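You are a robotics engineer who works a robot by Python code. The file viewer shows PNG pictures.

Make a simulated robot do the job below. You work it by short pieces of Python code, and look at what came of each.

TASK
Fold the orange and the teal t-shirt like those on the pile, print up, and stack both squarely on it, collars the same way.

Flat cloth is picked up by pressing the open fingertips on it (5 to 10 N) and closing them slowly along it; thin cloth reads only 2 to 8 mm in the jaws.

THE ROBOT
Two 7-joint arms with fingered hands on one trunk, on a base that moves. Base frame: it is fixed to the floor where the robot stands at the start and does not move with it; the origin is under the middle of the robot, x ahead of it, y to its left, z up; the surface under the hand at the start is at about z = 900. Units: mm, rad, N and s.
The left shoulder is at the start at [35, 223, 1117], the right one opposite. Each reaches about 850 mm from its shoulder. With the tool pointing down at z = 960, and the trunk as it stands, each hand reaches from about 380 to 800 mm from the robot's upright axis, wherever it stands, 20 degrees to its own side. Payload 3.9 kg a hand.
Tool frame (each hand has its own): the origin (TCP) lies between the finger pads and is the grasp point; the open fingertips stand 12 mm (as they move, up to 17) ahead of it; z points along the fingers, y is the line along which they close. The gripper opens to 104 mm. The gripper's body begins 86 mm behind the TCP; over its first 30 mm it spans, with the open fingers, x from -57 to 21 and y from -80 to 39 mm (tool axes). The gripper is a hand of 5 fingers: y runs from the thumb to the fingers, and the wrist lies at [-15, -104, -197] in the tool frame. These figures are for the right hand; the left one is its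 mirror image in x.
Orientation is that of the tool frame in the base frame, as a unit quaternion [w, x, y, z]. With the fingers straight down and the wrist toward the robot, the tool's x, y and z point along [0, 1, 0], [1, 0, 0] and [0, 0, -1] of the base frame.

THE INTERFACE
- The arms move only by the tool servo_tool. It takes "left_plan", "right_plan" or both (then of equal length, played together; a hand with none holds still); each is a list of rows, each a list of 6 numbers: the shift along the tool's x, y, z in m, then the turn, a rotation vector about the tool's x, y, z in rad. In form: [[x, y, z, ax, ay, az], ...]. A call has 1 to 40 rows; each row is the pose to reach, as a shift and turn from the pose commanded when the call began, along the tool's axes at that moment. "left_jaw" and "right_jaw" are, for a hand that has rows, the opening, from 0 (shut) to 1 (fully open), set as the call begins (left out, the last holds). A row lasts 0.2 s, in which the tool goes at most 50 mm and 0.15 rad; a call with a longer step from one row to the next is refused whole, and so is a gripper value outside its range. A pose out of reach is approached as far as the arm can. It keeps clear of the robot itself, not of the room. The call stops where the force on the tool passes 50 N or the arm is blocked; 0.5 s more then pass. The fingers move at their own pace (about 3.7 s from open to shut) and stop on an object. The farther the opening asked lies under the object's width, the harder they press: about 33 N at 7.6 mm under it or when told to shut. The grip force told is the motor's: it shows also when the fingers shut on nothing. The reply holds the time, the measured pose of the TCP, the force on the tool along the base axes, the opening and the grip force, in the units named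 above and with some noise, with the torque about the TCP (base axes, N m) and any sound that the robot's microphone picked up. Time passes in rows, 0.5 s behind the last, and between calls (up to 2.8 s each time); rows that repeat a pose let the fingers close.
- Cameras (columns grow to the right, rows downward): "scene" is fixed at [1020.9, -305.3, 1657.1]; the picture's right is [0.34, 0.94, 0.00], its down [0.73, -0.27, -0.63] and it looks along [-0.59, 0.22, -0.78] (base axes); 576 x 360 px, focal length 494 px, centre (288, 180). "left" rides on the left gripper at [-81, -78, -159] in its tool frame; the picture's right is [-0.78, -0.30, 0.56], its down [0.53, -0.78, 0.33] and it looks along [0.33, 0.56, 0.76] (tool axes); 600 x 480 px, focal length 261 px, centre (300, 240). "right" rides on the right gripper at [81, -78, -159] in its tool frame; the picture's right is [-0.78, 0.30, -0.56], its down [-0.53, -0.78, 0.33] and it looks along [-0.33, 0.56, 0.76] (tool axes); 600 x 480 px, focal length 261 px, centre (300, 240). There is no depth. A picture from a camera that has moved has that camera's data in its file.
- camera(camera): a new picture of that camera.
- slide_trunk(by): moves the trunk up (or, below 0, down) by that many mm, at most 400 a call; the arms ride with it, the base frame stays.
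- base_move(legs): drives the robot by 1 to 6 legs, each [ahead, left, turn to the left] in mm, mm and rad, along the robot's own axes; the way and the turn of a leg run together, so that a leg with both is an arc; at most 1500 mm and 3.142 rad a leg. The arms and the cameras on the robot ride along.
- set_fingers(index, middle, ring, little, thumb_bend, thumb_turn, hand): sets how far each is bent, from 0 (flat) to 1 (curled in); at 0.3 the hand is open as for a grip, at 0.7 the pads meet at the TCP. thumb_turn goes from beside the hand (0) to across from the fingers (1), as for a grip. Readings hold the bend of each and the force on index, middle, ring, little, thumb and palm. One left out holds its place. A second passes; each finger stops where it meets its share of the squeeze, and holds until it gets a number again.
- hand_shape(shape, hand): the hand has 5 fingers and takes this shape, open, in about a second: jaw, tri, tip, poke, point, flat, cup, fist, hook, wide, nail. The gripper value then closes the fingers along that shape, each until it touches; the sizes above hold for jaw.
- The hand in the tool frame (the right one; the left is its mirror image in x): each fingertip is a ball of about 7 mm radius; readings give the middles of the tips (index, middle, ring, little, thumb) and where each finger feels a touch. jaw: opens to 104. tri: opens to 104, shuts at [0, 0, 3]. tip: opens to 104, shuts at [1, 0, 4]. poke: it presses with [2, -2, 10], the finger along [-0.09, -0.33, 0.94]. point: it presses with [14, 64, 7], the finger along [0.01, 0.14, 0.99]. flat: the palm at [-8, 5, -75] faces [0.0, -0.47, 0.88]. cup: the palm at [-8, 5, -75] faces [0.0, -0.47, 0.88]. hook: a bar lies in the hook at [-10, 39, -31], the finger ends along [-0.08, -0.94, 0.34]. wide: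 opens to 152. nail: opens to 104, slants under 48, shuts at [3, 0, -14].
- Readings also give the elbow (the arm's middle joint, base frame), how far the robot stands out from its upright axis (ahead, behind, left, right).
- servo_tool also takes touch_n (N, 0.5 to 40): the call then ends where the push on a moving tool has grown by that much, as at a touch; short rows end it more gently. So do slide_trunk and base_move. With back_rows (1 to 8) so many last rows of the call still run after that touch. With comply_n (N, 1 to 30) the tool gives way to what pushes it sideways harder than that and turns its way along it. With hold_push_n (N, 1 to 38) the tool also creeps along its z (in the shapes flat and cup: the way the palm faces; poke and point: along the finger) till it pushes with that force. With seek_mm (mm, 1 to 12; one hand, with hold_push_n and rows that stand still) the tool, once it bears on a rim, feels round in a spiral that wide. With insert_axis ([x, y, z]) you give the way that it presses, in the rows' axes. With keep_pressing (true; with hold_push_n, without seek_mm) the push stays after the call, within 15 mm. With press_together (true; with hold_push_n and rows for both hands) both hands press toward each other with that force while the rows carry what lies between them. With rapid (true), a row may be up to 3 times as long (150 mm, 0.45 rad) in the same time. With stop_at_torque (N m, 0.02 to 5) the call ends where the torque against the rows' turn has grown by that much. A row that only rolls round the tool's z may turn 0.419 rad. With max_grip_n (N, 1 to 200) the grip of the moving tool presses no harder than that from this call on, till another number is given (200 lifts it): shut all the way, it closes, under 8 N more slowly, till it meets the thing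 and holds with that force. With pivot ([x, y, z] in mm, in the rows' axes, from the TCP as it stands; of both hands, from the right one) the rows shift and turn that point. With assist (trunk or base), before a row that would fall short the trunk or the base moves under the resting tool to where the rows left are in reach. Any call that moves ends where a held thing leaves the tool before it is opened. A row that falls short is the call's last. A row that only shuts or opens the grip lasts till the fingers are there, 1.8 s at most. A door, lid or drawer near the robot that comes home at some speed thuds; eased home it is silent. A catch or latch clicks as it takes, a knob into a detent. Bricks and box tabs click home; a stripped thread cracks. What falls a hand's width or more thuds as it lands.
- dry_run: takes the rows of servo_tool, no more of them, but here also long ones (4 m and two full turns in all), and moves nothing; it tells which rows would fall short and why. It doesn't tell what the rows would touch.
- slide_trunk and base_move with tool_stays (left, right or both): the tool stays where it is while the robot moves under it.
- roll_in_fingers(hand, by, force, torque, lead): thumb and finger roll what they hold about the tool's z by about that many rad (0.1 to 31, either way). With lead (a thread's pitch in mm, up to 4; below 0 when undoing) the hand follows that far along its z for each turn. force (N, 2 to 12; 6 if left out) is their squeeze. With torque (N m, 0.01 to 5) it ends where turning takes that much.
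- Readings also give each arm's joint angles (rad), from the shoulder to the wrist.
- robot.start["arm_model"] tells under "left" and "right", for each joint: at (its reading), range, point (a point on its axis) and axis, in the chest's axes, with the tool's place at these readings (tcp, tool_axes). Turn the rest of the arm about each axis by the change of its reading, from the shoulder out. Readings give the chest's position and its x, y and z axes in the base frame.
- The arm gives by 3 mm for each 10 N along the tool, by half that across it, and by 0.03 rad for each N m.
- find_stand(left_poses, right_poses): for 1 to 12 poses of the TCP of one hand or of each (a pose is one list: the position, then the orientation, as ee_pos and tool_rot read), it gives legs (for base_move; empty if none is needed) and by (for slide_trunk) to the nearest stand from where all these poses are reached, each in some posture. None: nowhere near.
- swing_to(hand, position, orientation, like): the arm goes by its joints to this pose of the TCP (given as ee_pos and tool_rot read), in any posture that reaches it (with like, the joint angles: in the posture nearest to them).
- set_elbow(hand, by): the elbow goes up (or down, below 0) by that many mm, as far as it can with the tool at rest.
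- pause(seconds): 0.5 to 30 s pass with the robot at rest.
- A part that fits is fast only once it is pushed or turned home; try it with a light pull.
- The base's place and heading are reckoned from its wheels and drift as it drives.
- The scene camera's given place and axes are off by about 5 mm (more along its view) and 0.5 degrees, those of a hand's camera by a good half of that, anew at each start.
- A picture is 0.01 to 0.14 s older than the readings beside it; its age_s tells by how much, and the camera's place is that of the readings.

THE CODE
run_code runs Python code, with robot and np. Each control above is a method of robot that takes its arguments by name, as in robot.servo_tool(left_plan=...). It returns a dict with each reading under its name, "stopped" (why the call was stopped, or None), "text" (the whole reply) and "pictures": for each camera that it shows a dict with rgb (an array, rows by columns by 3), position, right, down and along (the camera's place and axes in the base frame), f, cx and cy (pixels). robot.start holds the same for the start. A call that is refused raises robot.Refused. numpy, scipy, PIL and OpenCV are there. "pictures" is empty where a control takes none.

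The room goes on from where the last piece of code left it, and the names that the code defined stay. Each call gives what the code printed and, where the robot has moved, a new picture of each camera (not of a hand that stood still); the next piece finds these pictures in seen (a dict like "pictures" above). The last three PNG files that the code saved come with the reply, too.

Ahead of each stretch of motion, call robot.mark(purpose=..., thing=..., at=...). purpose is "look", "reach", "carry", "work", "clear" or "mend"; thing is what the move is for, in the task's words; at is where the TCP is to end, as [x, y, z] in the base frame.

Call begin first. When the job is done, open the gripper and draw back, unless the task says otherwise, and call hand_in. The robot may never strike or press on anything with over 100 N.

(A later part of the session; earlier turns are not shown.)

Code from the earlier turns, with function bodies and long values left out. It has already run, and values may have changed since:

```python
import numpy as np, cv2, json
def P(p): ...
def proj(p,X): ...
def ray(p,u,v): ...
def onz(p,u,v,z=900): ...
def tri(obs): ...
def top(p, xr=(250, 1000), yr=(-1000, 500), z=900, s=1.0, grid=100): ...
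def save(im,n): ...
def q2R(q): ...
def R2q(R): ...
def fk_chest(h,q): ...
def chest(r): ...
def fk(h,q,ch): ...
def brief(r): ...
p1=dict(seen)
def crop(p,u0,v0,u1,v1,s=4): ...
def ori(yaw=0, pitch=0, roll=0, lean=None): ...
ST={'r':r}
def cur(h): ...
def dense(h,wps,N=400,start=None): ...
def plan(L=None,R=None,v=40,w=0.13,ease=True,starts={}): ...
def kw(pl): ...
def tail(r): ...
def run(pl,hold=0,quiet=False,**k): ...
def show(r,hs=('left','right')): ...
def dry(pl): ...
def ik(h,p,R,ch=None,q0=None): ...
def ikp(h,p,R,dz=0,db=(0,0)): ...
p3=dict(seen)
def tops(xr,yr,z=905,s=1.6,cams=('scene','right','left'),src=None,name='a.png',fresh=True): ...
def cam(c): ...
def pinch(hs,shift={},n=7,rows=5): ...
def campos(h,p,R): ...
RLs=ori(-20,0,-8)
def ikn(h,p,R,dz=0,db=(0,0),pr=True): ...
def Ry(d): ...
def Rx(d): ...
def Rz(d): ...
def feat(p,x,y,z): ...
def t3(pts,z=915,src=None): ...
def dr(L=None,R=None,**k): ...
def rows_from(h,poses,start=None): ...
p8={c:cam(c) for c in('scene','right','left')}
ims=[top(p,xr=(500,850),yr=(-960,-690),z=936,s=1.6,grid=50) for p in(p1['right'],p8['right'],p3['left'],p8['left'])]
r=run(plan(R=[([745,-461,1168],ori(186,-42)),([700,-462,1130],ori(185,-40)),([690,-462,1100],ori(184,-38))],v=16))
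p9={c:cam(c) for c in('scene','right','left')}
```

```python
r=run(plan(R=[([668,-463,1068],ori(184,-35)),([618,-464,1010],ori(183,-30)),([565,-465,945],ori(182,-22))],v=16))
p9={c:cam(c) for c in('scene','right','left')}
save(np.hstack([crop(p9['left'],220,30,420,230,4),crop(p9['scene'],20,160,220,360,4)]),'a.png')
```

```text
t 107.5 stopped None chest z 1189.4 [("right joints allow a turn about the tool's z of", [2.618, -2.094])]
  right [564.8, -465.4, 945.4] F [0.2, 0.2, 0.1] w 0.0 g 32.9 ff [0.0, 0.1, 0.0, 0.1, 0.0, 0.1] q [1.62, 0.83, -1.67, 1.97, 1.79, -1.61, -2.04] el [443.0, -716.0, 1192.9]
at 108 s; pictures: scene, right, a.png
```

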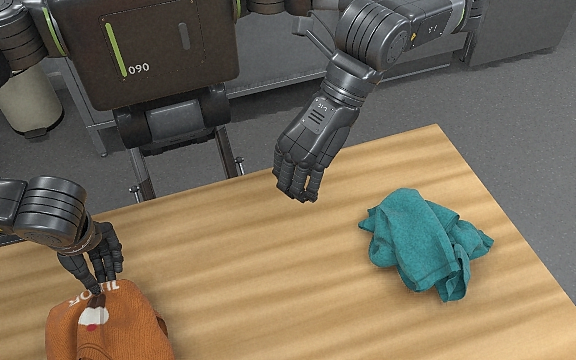

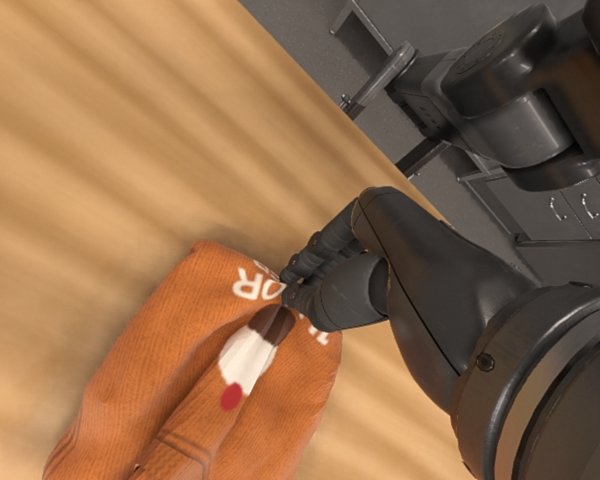

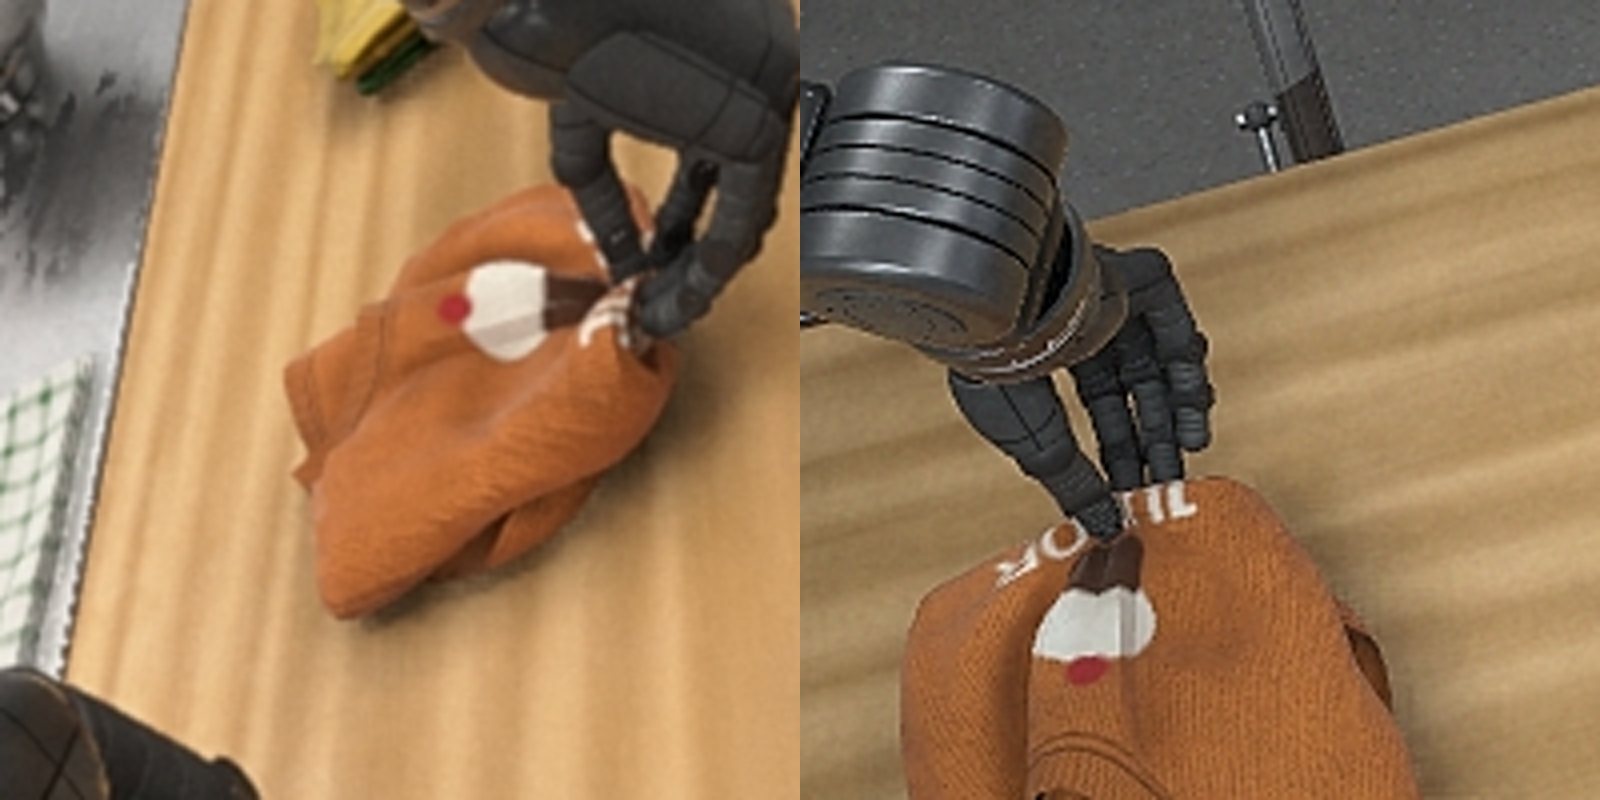

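```python
robot.mark(purpose='clear',thing='folded orange t-shirt',at=[600,-470,1060])
r=run(plan(R=[([560,-465,934],ori(182,-15))],v=4,ease=False),right_jaw=0.3,hold=3,quiet=True)
pl=plan(R=[([562,-462,985],ori(178,-15)),([590,-400,1050],ori(110,-8)),([680,-345,1060],ori(25,0,6))],L=[([620,-115,1090],ori(-55)),([660,-110,1075],ori(-38,0,-3)),([690,-115,1060],ori(-25,0,-6))],v=35)
r=run(pl,quiet=True)
robot.mark(purpose='mend',thing='folded orange t-shirt, both shoulders',at=[700,-530,960])
r=robot.base_move(legs=[[-45,-215,0]]); ST['r']=r; show(r); print(r['robot x, y, heading'])
tops((480,820),(-600,-320),z=920,s=2)
```

```text
t 116.6 stopped None chest z 1191.4 []
  left [644.7, -324.1, 1060.0] F [-0.6, 0.3, 0.2] w 24.5 g 0.1 ff [0.1, 0.1, 0.0, 0.0, 0.0, 0.1] q [1.61, 0.88, -1.38, 1.86, 1.37, -1.16, 0.61] el [383.0, -10.0, 1198.0]
  right [635.6, -554.1, 1060.3] F [-0.4, 0.3, -0.4] w 32.3 g 0.0 ff [0.0, 0.0, 0.0, 0.0, 0.0, 0.1] q [1.96, 0.71, -1.82, 1.88, 1.41, -0.94, 0.88] el [408.0, -894.0, 1278.0]
[141.6, -472.5, 0.005]
at 117 s; pictures: scene, right, left, a.png
```

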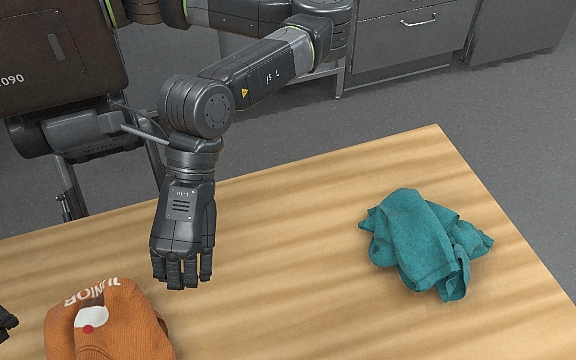

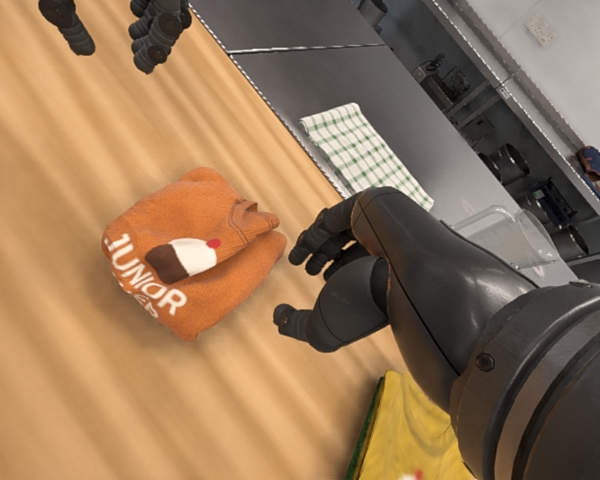

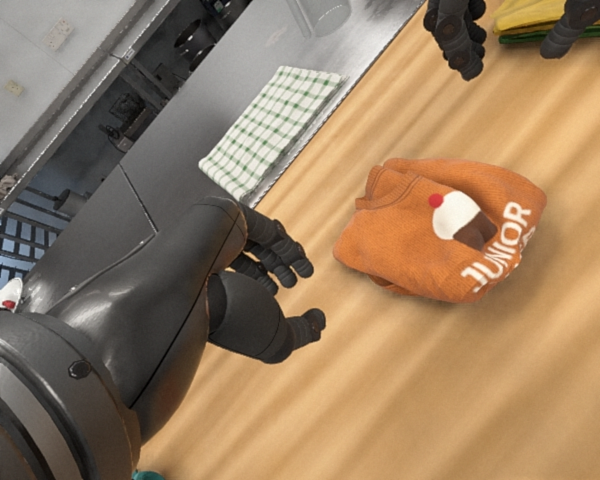

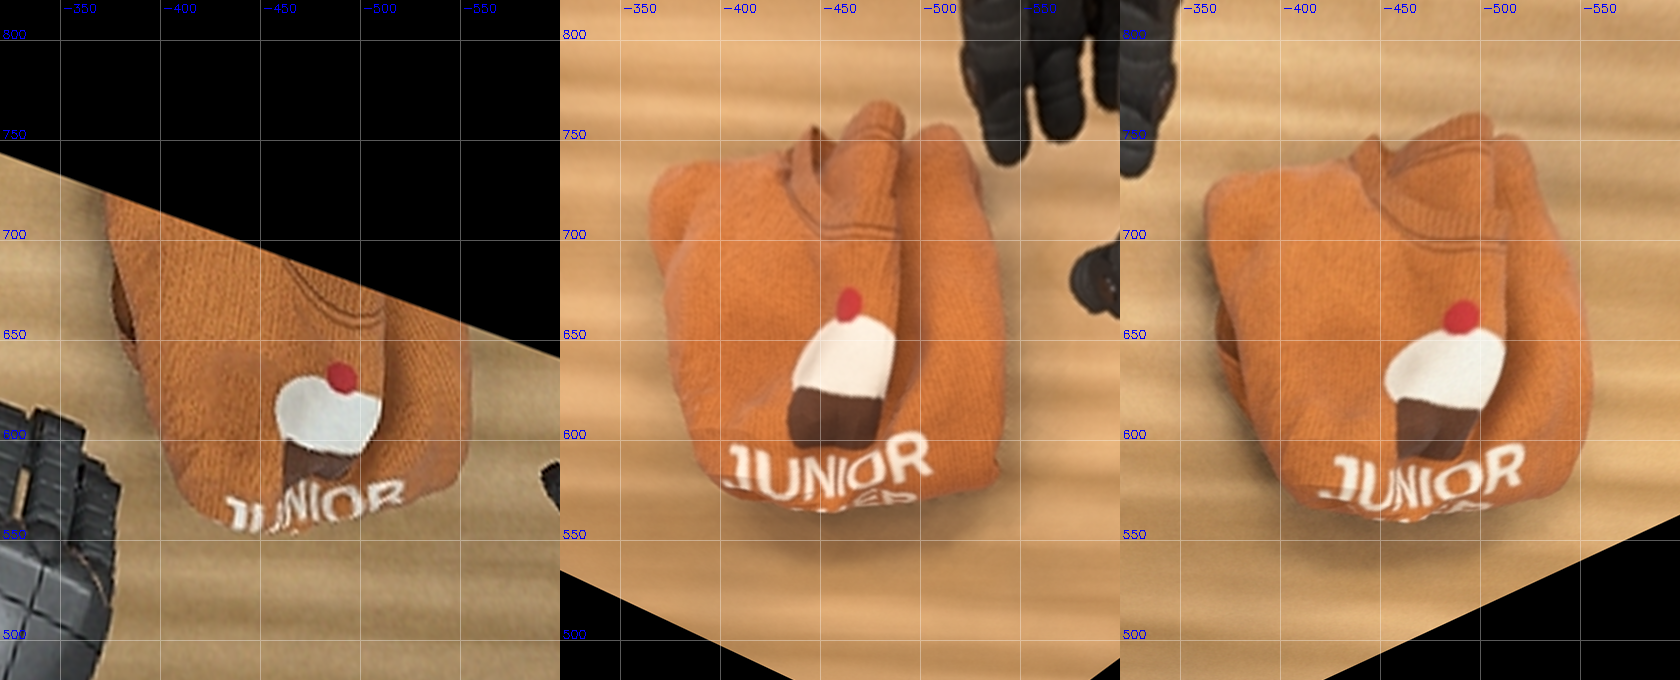

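```python
p10={c:cam(c) for c in('scene','right','left')}
save(np.hstack([crop(p10['right'],90,150,300,350,4),crop(p10['left'],325,130,555,330,4)]),'a.png')
print('cherry',t3(dict(right=(668,-464),left=(662,-490),scene=(631,-490)),920,p10))
print('L corner',t3(dict(right=(730,-367),left=(724,-363)),920,p10))
print('R corner',t3(dict(right=(757,-510),left=(752,-513)),920,p10))
print('collar L',t3(dict(right=(756,-447),left=(752,-447)),920,p10))
print('collar ridge',t3(dict(right=(769,-481),left=(762,-498)),920,p10))
```

```text
cherry (array([ 650.40104115, -475.29024865,  958.09693333]), [[0.8, 2.9], [-0.7, -3.1], [3.6, -1.6]])
L corner (array([ 731.42924708, -363.61013973,  912.55275026]), [[-1.7, 1.0], [-1.5, -1.3]])
R corner (array([ 750.18691314, -510.37512078,  926.19268583]), [[-1.1, 0.8], [-1.1, -0.9]])
collar L (array([ 753.74819216, -447.27335856,  920.31911556]), [[-0.9, 0.7], [-0.9, -0.8]])
collar ridge (array([ 745.54697104, -485.4432511 ,  947.37761731]), [[-1.3, 1.0], [-1.3, -1.1]])
at 117 s; pictures: a.png
```

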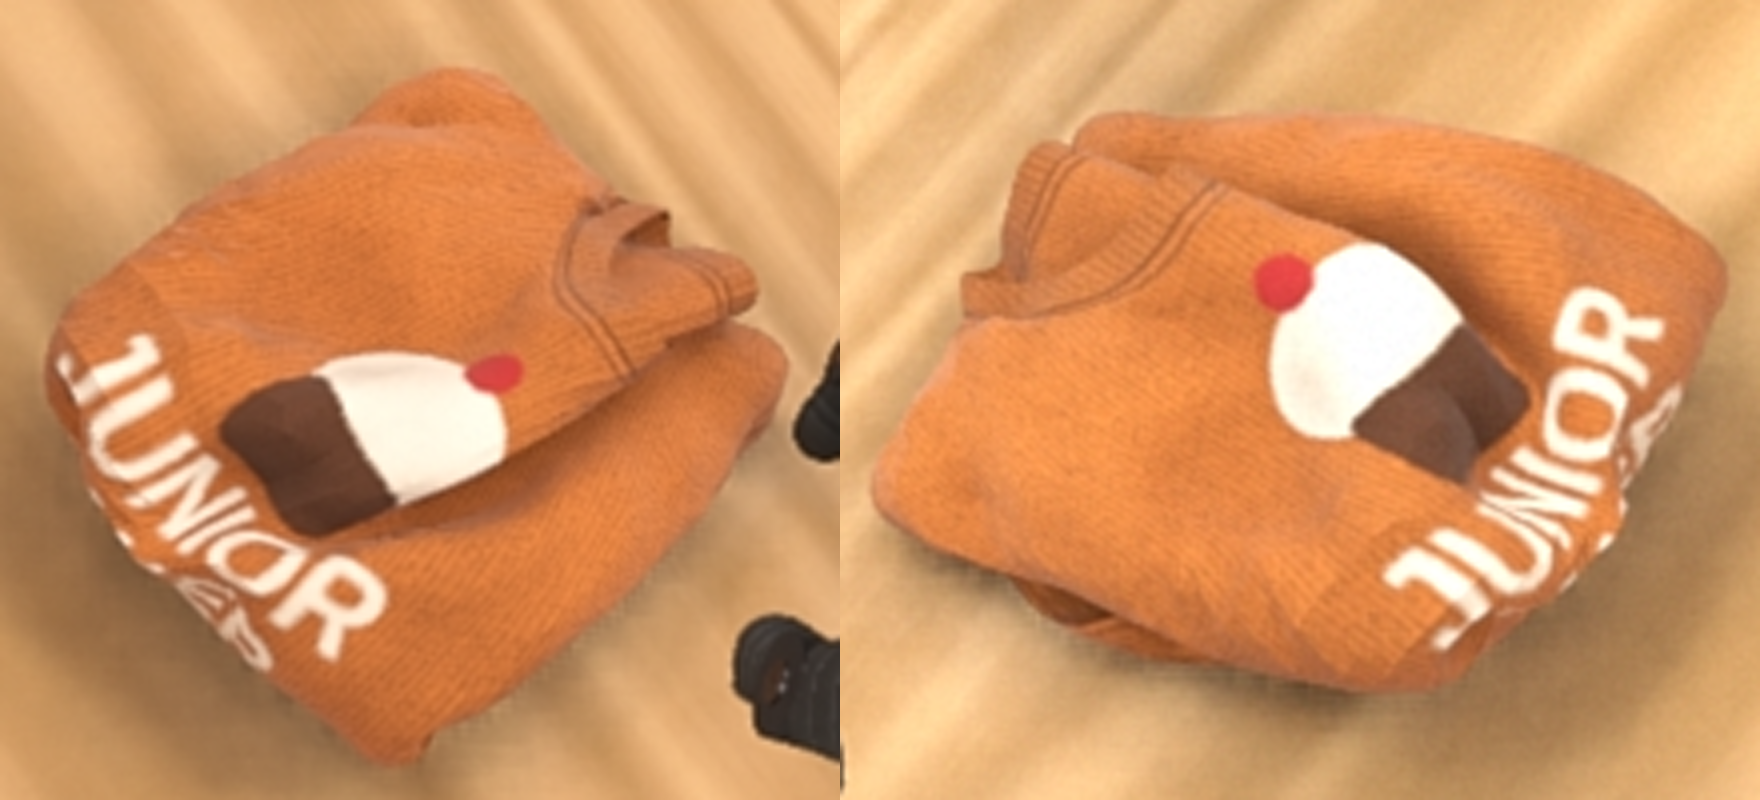

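```python
RRs2=ori(12,0,10)
pl=plan(L=[([695,-372,990],RLs),([711,-385,950],RLs),([711,-386,924],RLs)],R=[([705,-528,995],RRs2),([723,-519,955],RRs2),([724,-517,925],RRs2)],v=30)
dry(pl); r=run(pl,left_jaw=0.26,right_jaw=0.26,quiet=True)
pinch(('left','right'),dict(left=-3,right=-3),n=8,rows=6)
pl=plan(L=[([700,-374,960],RLs),([675,-362,1040],Ry(-10)@ori(-15,0,-5))],R=[([712,-528,960],RRs2),([675,-540,1040],Ry(-10)@ori(15,0,5))],v=25)
r=run(pl)
```

```text
every row is in reach
left fingertips at the last pose, as now bent (base frame): [[726.0, -397.0, 921.0], [733.0, -382.0, 918.0], [739.0, -365.0, 920.0], [746.0, -351.0, 930.0], [692.0, -378.0, 921.0]]
right fingertips at the last pose, as now bent (base frame): [[744.0, -505.0, 922.0], [749.0, -521.0, 919.0], [752.0, -538.0, 920.0], [759.0, -554.0, 929.0], [700.0, -520.0, 922.0]]
t 120.4 stopped None chest z 1191.0 [('left_mean force', [-0.7, 0.92, 4.29]), ('right_mean force', [0.3, -0.61, 3.46]), ("left joints allow a turn about the tool's z of", [1.745, -2.269]), ("right joints allow a turn about the tool's z of", [1.92, -0.349])]
  left [710.6, -386.5, 914.5] F [-1.3, 2.1, 9.6] w 26.0 g 0.1 ff [0.0, 0.1, 0.0, 0.1, 0.1, 0.2] q [1.38, 0.61, -1.5, 1.55, 1.08, -0.92, 0.75] el [433.0, -79.0, 1130.0]
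  right [724.0, -514.1, 914.8] F [0.1, -1.6, 6.4] w 27.7 g 0.1 ff [0.1, 0.1, 0.0, 0.1, 0.1, 0.0] q [1.64, 0.45, -1.89, 1.48, 1.12, -0.76, 1.16] el [465.0, -821.0, 1196.0]
t 123.7 stopped None chest z 1191.0 [('left_mean force', [1.13, 0.41, 7.71]), ('right_mean force', [1.33, 0.33, 7.97]), ("left joints allow a turn about the tool's z of", [1.745, -2.269]), ("right joints allow a turn about the tool's z of", [1.92, -0.349])]
  left [708.1, -385.8, 914.7] F [1.3, 0.1, 7.4] w 0.0 g 32.8 ff [0.1, 0.0, 0.1, 0.0, 0.1, 0.0] q [1.38, 0.62, -1.5, 1.57, 1.06, -0.92, 0.77] el [431.0, -76.0, 1130.0]
  right [722.2, -512.9, 914.0] F [1.7, 0.4, 9.3] w 0.0 g 32.9 ff [0.0, 0.0, 0.1, 0.0, 0.1, 0.1] q [1.64, 0.45, -1.89, 1.5, 1.1, -0.76, 1.18] el [464.0, -822.0, 1195.0]
t 125.8 stopped None chest z 1191.8 [("left joints allow a turn about the tool's z of", [3.491, -2.618]), ("right joints allow a turn about the tool's z of", [2.269, -3.491])]
  left [675.2, -361.9, 1035.0] F [-0.6, 0.3, -0.4] w 0.0 g 33.5 ff [0.1, 0.0, 0.0, 0.0, 0.2, 0.0] q [1.55, 0.76, -1.44, 1.92, 0.94, -1.15, 1.01] el [409.0, -37.0, 1181.0]
  right [674.3, -540.0, 1034.7] F [-0.1, 0.2, -0.2] w 0.0 g 32.9 ff [0.1, 0.0, 0.1, 0.1, 0.1, 0.0] q [1.88, 0.62, -1.86, 1.9, 0.98, -0.99, 1.29] el [429.0, -872.0, 1264.0]
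at 126 s; pictures: scene, right, left
```

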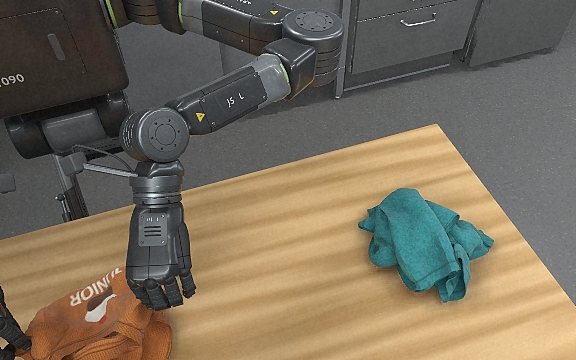

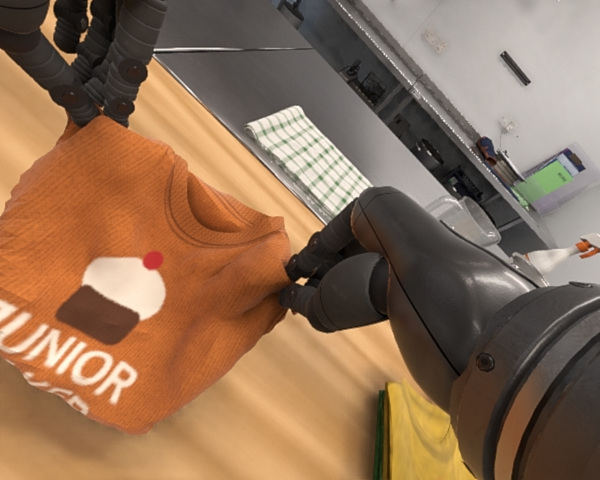

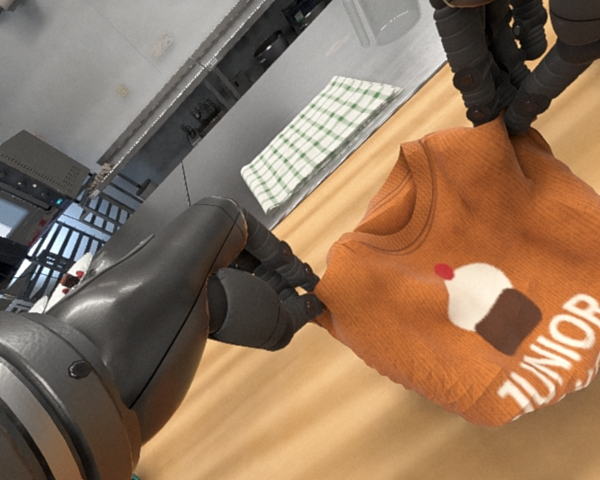

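```python
def two(c,half,yaw=0,pitch=0,toe=15,roll=5):
    c=np.array(c,float); d=Rz(yaw)@np.array([0,half,0.])
    return (c+d,Rz(yaw)@Ry(-pitch)@ori(-toe,0,-roll)),(c-d,Rz(yaw)@Ry(-pitch)@ori(toe,0,roll))
def plan2(wps,**k): return plan(L=[w[0] for w in wps],R=[w[1] for w in wps],**k)
pl=plan2([two([640,-440,1150],93,0,22),two([600,-420,1365],95,0,42)],v=38)
dry(pl); r=run(pl)
p11={c:cam(c) for c in('scene',)}
save(crop(p11['scene'],0,60,240,360,3),'a.png')
```

```text
every row is in reach
left fingertips at the last pose, as now bent (base frame): [[603.0, -335.0, 1363.0], [602.0, -316.0, 1363.0], [605.0, -299.0, 1368.0], [603.0, -285.0, 1380.0], [592.0, -326.0, 1357.0]]
right fingertips at the last pose, as now bent (base frame): [[603.0, -506.0, 1363.0], [603.0, -526.0, 1364.0], [606.0, -541.0, 1367.0], [604.0, -556.0, 1380.0], [594.0, -516.0, 1356.0]]
t 129.6 stopped None chest z 1191.6 [("left joints allow a turn about the tool's z of", [3.491, -2.269]), ("right joints allow a turn about the tool's z of", [2.618, -3.665])]
  left [598.5, -326.3, 1365.1] F [0.0, 0.4, -0.2] w 0.0 g 33.2 ff [0.1, 0.1, 0.1, 0.0, 0.0, 0.0] q [2.05, 0.88, -1.12, 2.09, 1.08, -1.38, 0.91] el [356.0, -10.0, 1297.0]
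  right [598.9, -513.7, 1364.9] F [-0.1, 0.6, -0.7] w 0.0 g 32.6 ff [0.0, 0.0, 0.0, 0.1, 0.1, 0.0] q [2.42, 0.61, -1.56, 2.01, 1.09, -1.27, 1.25] el [352.0, -868.0, 1395.0]
at 130 s; pictures: scene, right, left, a.png
```

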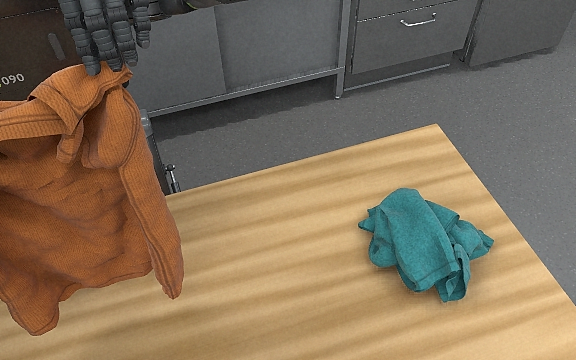

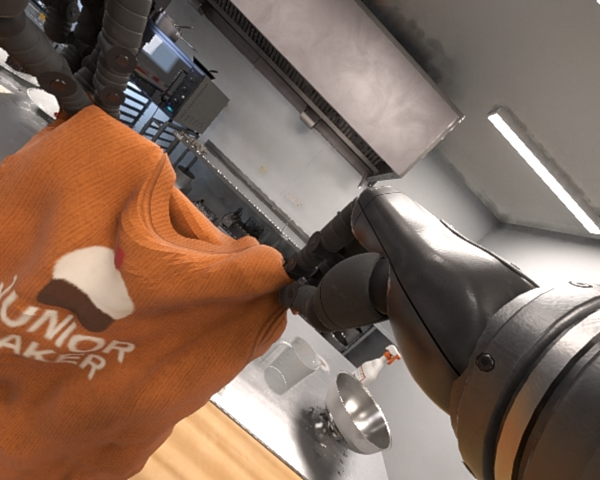

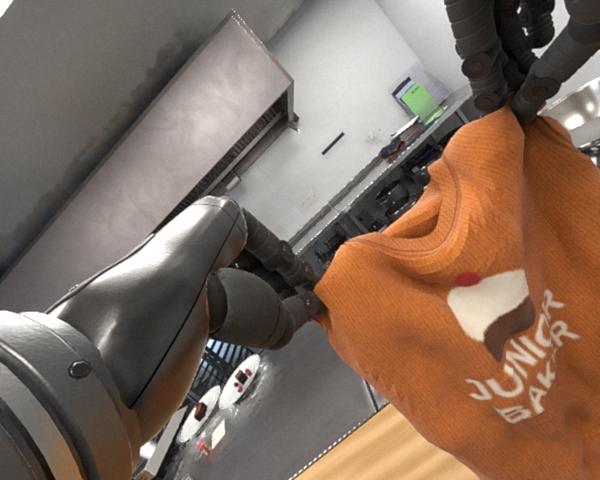

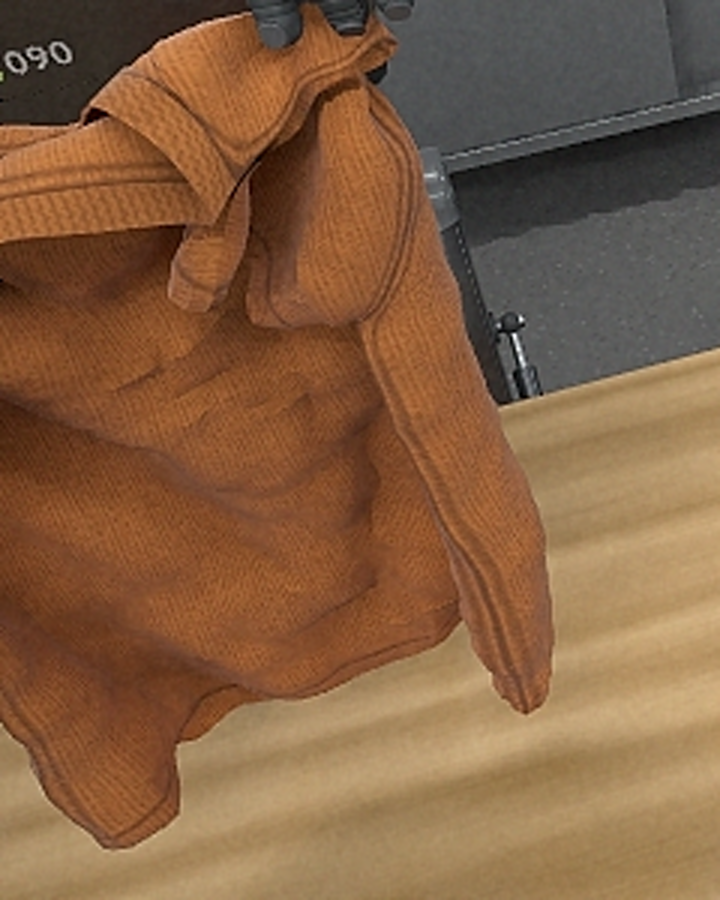

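```python
robot.mark(purpose='mend',thing='orange t-shirt, lay it flat again, print down',at=[485,-495,935])
r=robot.base_move(legs=[[-85,70,0]]); ST['r']=r; print(r['robot x, y, heading'],r['stopped'])
w1=[two([700,-385,1365],95,0,52),two([870,-400,1335],95,0,60)]
w2=[two([835,-400,1290],95,0,58),two([760,-400,1220],95,0,52),two([620,-400,1075],95,0,42,toe=18),two([490,-400,940],95,0,32,toe=22)]
print(dr(L=[w[0] for w in w1+w2],R=[w[1] for w in w1+w2]))
```

```text
[52.3, -407.5, 0.006] None
(22, ['every row is in reach'])
at 132 s; pictures: scene, right, left
```

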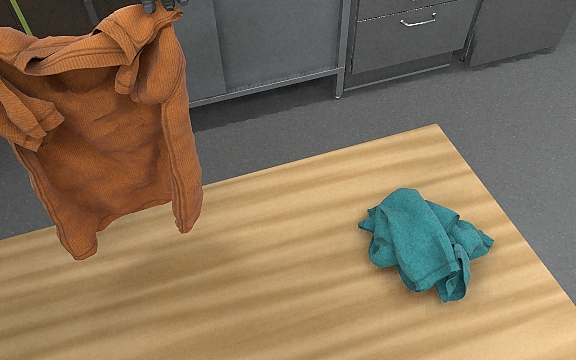

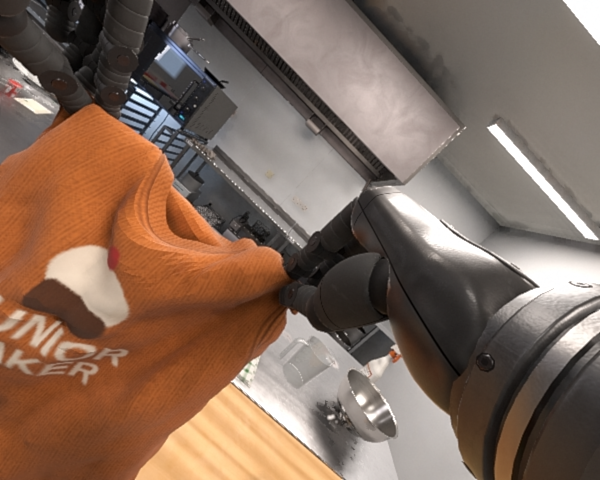

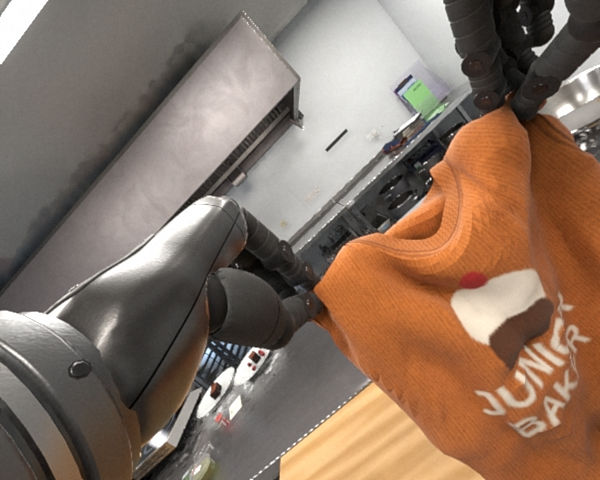

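```python
def onx(p,u,v,x):
    o,d=ray(p,u,v); return o+d*(x-o[0])/d[0]
s_=seen['scene']
print(onx(s_,135,211,505).round(),onx(s_,80,260,560).round(),onx(s_,186,233,560).round())
r=run(plan2([two([700,-385,1368],95,0,52),two([865,-400,1350],95,0,60)],v=32),quiet=True)
r=run(plan2([two([850,-400,1315],95,0,59),two([800,-400,1265],95,0,55),two([720,-400,1180],95,0,50)],v=25))
```

```text
[ 505. -376. 1013.] [ 560. -470. 1003.] [ 560. -309.  992.]
t 142.7 stopped None chest z 1191.3 [("left joints allow a turn about the tool's z of", [0.698, -3.316]), ("right joints allow a turn about the tool's z of", [2.618, -5.934])]
  left [718.5, -304.5, 1180.4] F [-0.2, 0.6, 0.1] w 0.0 g 33.1 ff [0.0, 0.1, 0.0, 0.0, 0.1, 0.0] q [1.45, 0.63, -1.22, 1.73, 0.25, -0.9, 1.0] el [346.0, -4.0, 1157.0]
  right [719.6, -495.1, 1180.1] F [-0.1, 0.5, -0.6] w 0.0 g 33.6 ff [0.1, 0.0, 0.0, 0.1, 0.0, 0.0] q [1.73, 0.65, -1.61, 1.73, 0.23, -0.86, 1.33] el [349.0, -811.0, 1227.0]
at 143 s; pictures: scene, right, left
```

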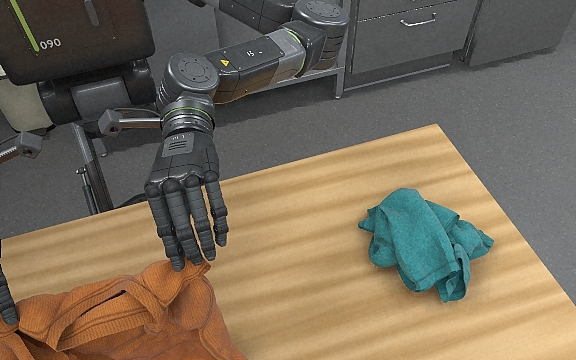

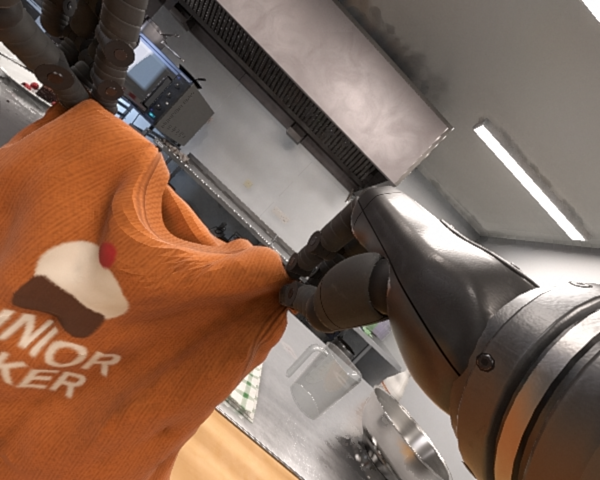

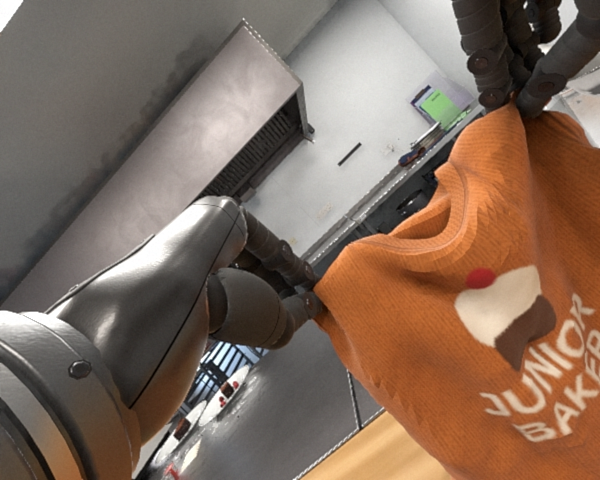

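```python
w2=[two([590,-400,1060],95,0,40,toe=20),two([505,-400,985],95,0,32,toe=25),two([462,-400,940],95,0,28,toe=28)]
print(dr(L=[w[0] for w in w2],R=[w[1] for w in w2]))
r=run(plan2(w2,v=25))
tops((350,930),(-650,-150),z=910,s=1.1)
```

```text
(9, ['every row is in reach'])
t 147.4 stopped None chest z 1191.8 [("left joints allow a turn about the tool's z of", [5.061, -1.571]), ("right joints allow a turn about the tool's z of", [0.873, -1.047])]
  left [463.0, -305.4, 939.8] F [0.0, 0.5, 0.4] w 0.0 g 32.6 ff [0.0, 0.0, 0.0, 0.1, 0.0, 0.0] q [1.02, 0.94, -1.45, 2.42, 0.06, -1.12, 1.13] el [248.0, 71.0, 1079.0]
  right [461.4, -494.2, 940.6] F [0.0, 0.4, -0.2] w 0.0 g 33.1 ff [0.0, 0.0, 0.1, 0.0, 0.1, 0.1] q [1.39, 0.88, -1.85, 2.43, 0.04, -1.17, 1.41] el [297.0, -869.0, 1140.0]
at 147 s; pictures: scene, right, left, a.png
```

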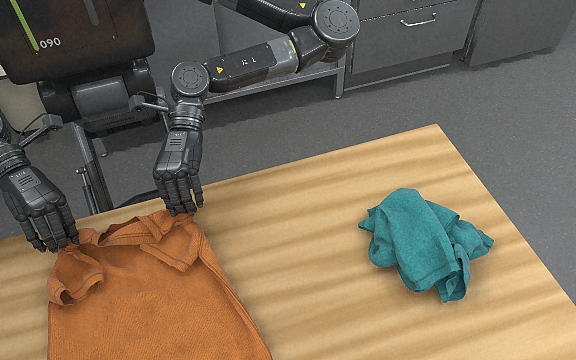

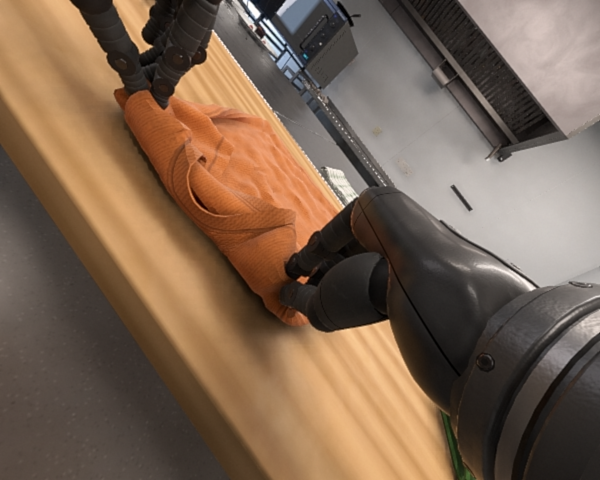

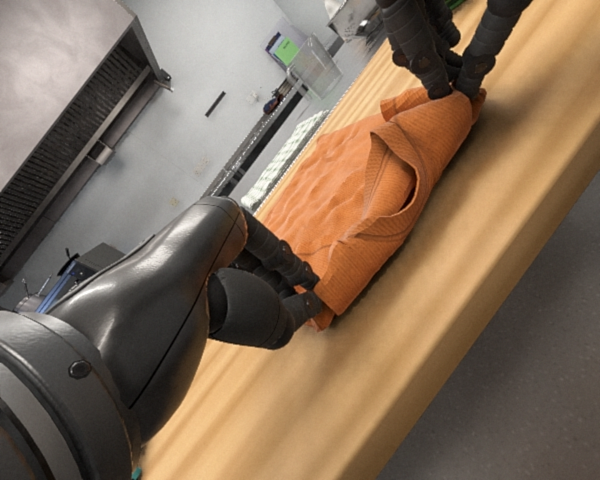

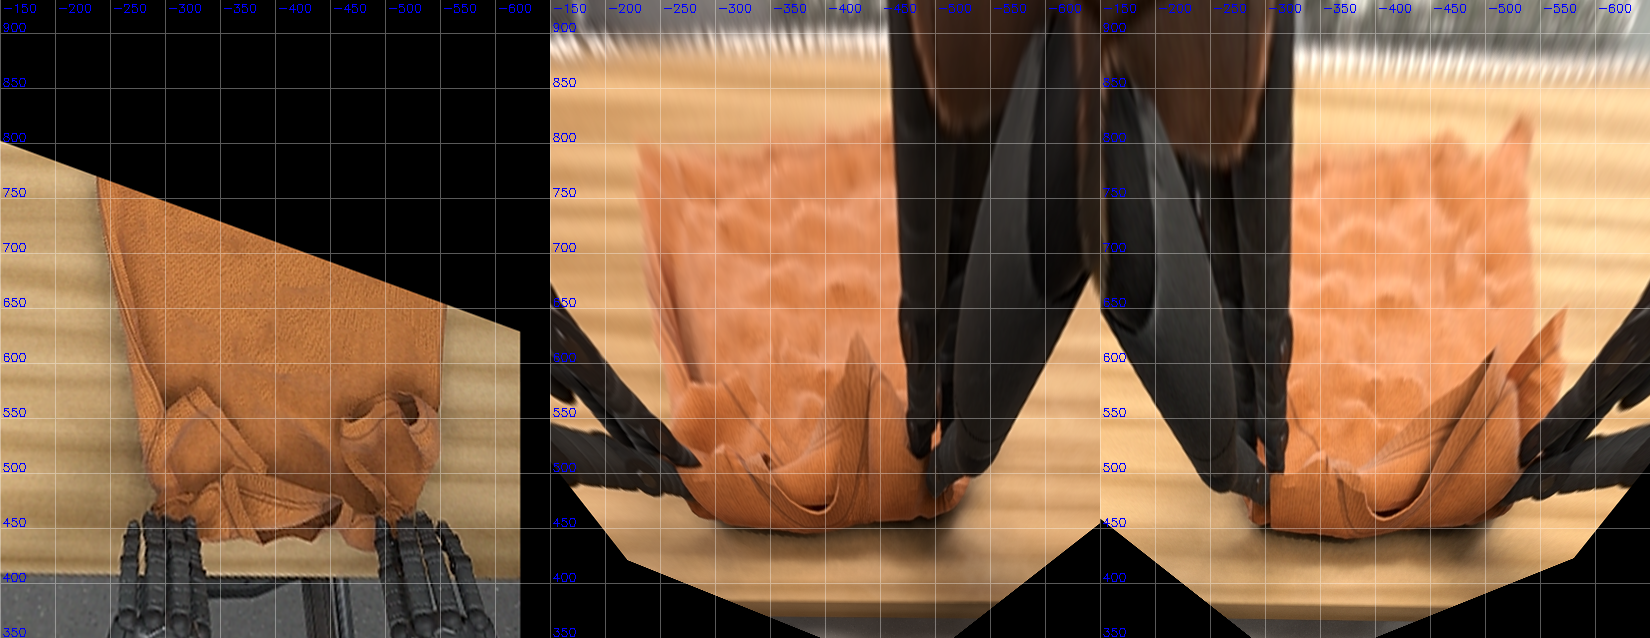

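```python
robot.mark(purpose='clear',thing='orange t-shirt, collar end',at=[400,-495,1000])
r=run(plan2([two([456,-400,931],95,0,26,toe=30)],v=3,w=0.02,ease=False),left_jaw=0.22,right_jaw=0.22,hold=1,quiet=True)
r=robot.base_move(legs=[[-62,0,0]]); ST['r']=r; print(r['robot x, y, heading'],r['stopped'])
r=run(plan2([two([396,-400,985],105,0,18,toe=28),two([440,-400,1060],130,0,5,toe=20)],v=35))
tops((350,930),(-650,-150),z=908,s=1.1)
```

```text
[-2.7, -407.4, 0.01] None
t 152.9 stopped None chest z 1191.9 [("left joints allow a turn about the tool's z of", [3.665, -2.618]), ("right joints allow a turn about the tool's z of", [2.094, -3.665])]
  left [440.4, -269.9, 1060.1] F [-0.3, 0.5, -0.1] w 23.8 g 0.1 ff [0.0, 0.1, 0.1, 0.0, 0.0, 0.0] q [1.48, 0.93, -1.23, 2.19, 1.12, -1.31, 0.92] el [222.0, 68.0, 1173.0]
  right [440.3, -530.8, 1059.3] F [-0.2, 0.2, -0.7] w 23.6 g 0.0 ff [0.0, 0.0, 0.0, 0.0, 0.0, 0.1] q [1.83, 0.93, -1.64, 2.19, 1.17, -1.12, 1.06] el [225.0, -880.0, 1239.0]
at 153 s; pictures: scene, right, left, a.png
```

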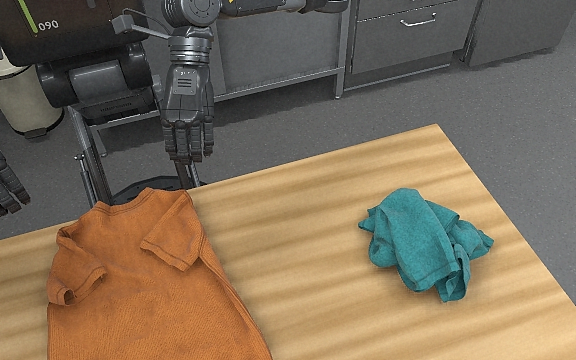

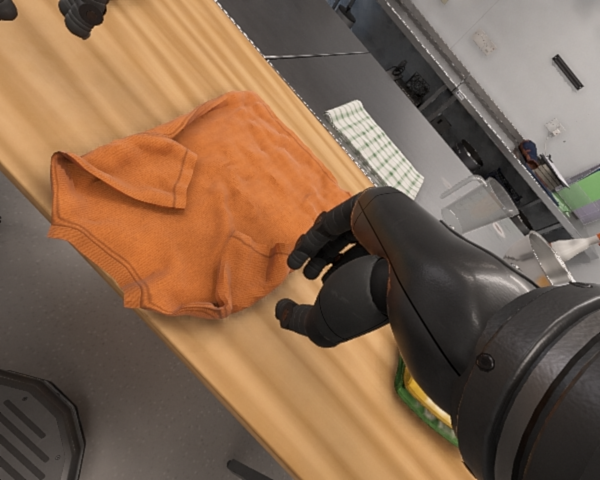

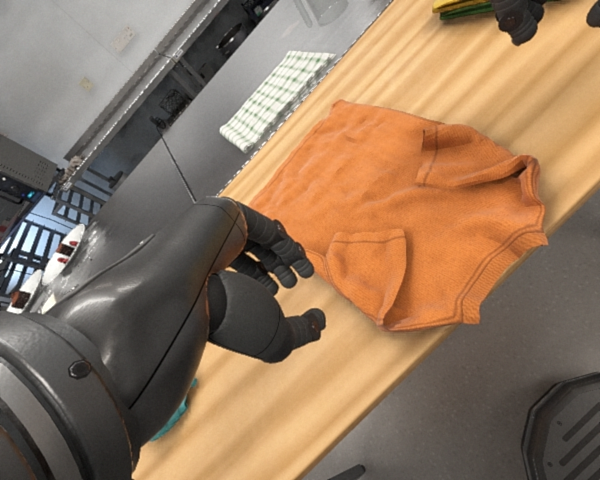

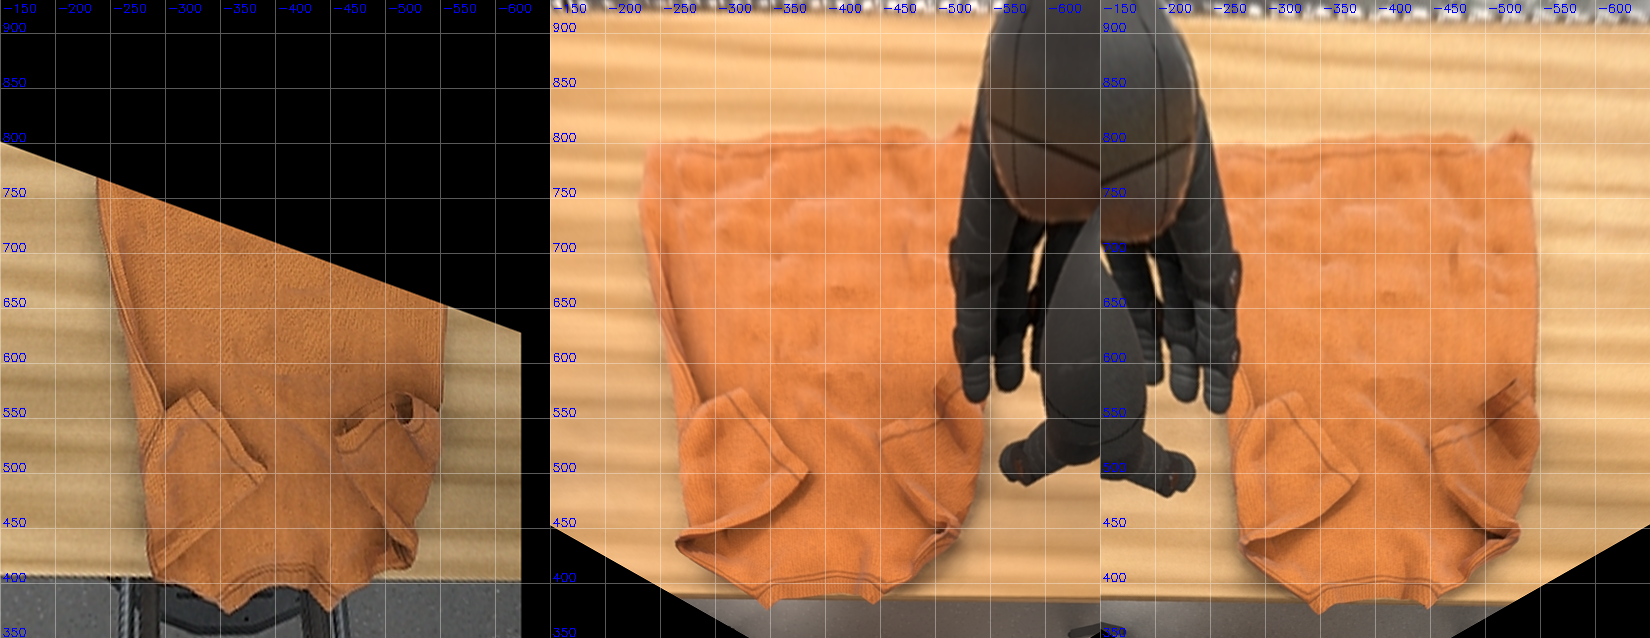

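```python
p12={c:cam(c) for c in('scene','right','left')}
save(crop(p12['scene'],30,170,290,360,5),'a.png')
save(np.hstack([crop(p12['right'],30,70,360,340,2.7),crop(p12['left'],240,80,570,350,2.7)]),'b.png')
print('L sleeve tip',t3(dict(right=(499,-385),left=(494,-385),scene=(500,-392)),908,p12))
print('R sleeve tip',t3(dict(right=(538,-449),left=(536,-451),scene=(535,-455)),908,p12))
print('L shoulder',t3(dict(right=(436,-264),left=(435,-277),scene=(403,-290)),908,p12))
```

```text
L sleeve tip (array([ 497.83572641, -387.66831721,  906.27016691]), [[0.4, 2.6], [-0.6, -2.4], [2.5, -1.2]])
R sleeve tip (array([ 536.03994498, -451.4872926 ,  909.89544208]), [[0.8, 1.4], [-0.1, -1.1], [1.9, -0.7]])
L shoulder (array([ 425.84944442, -285.17528451,  936.38554693]), [[-0.5, -0.0], [3.4, -4.2], [2.8, -1.0]])
at 153 s; pictures: a.png, b.png
```

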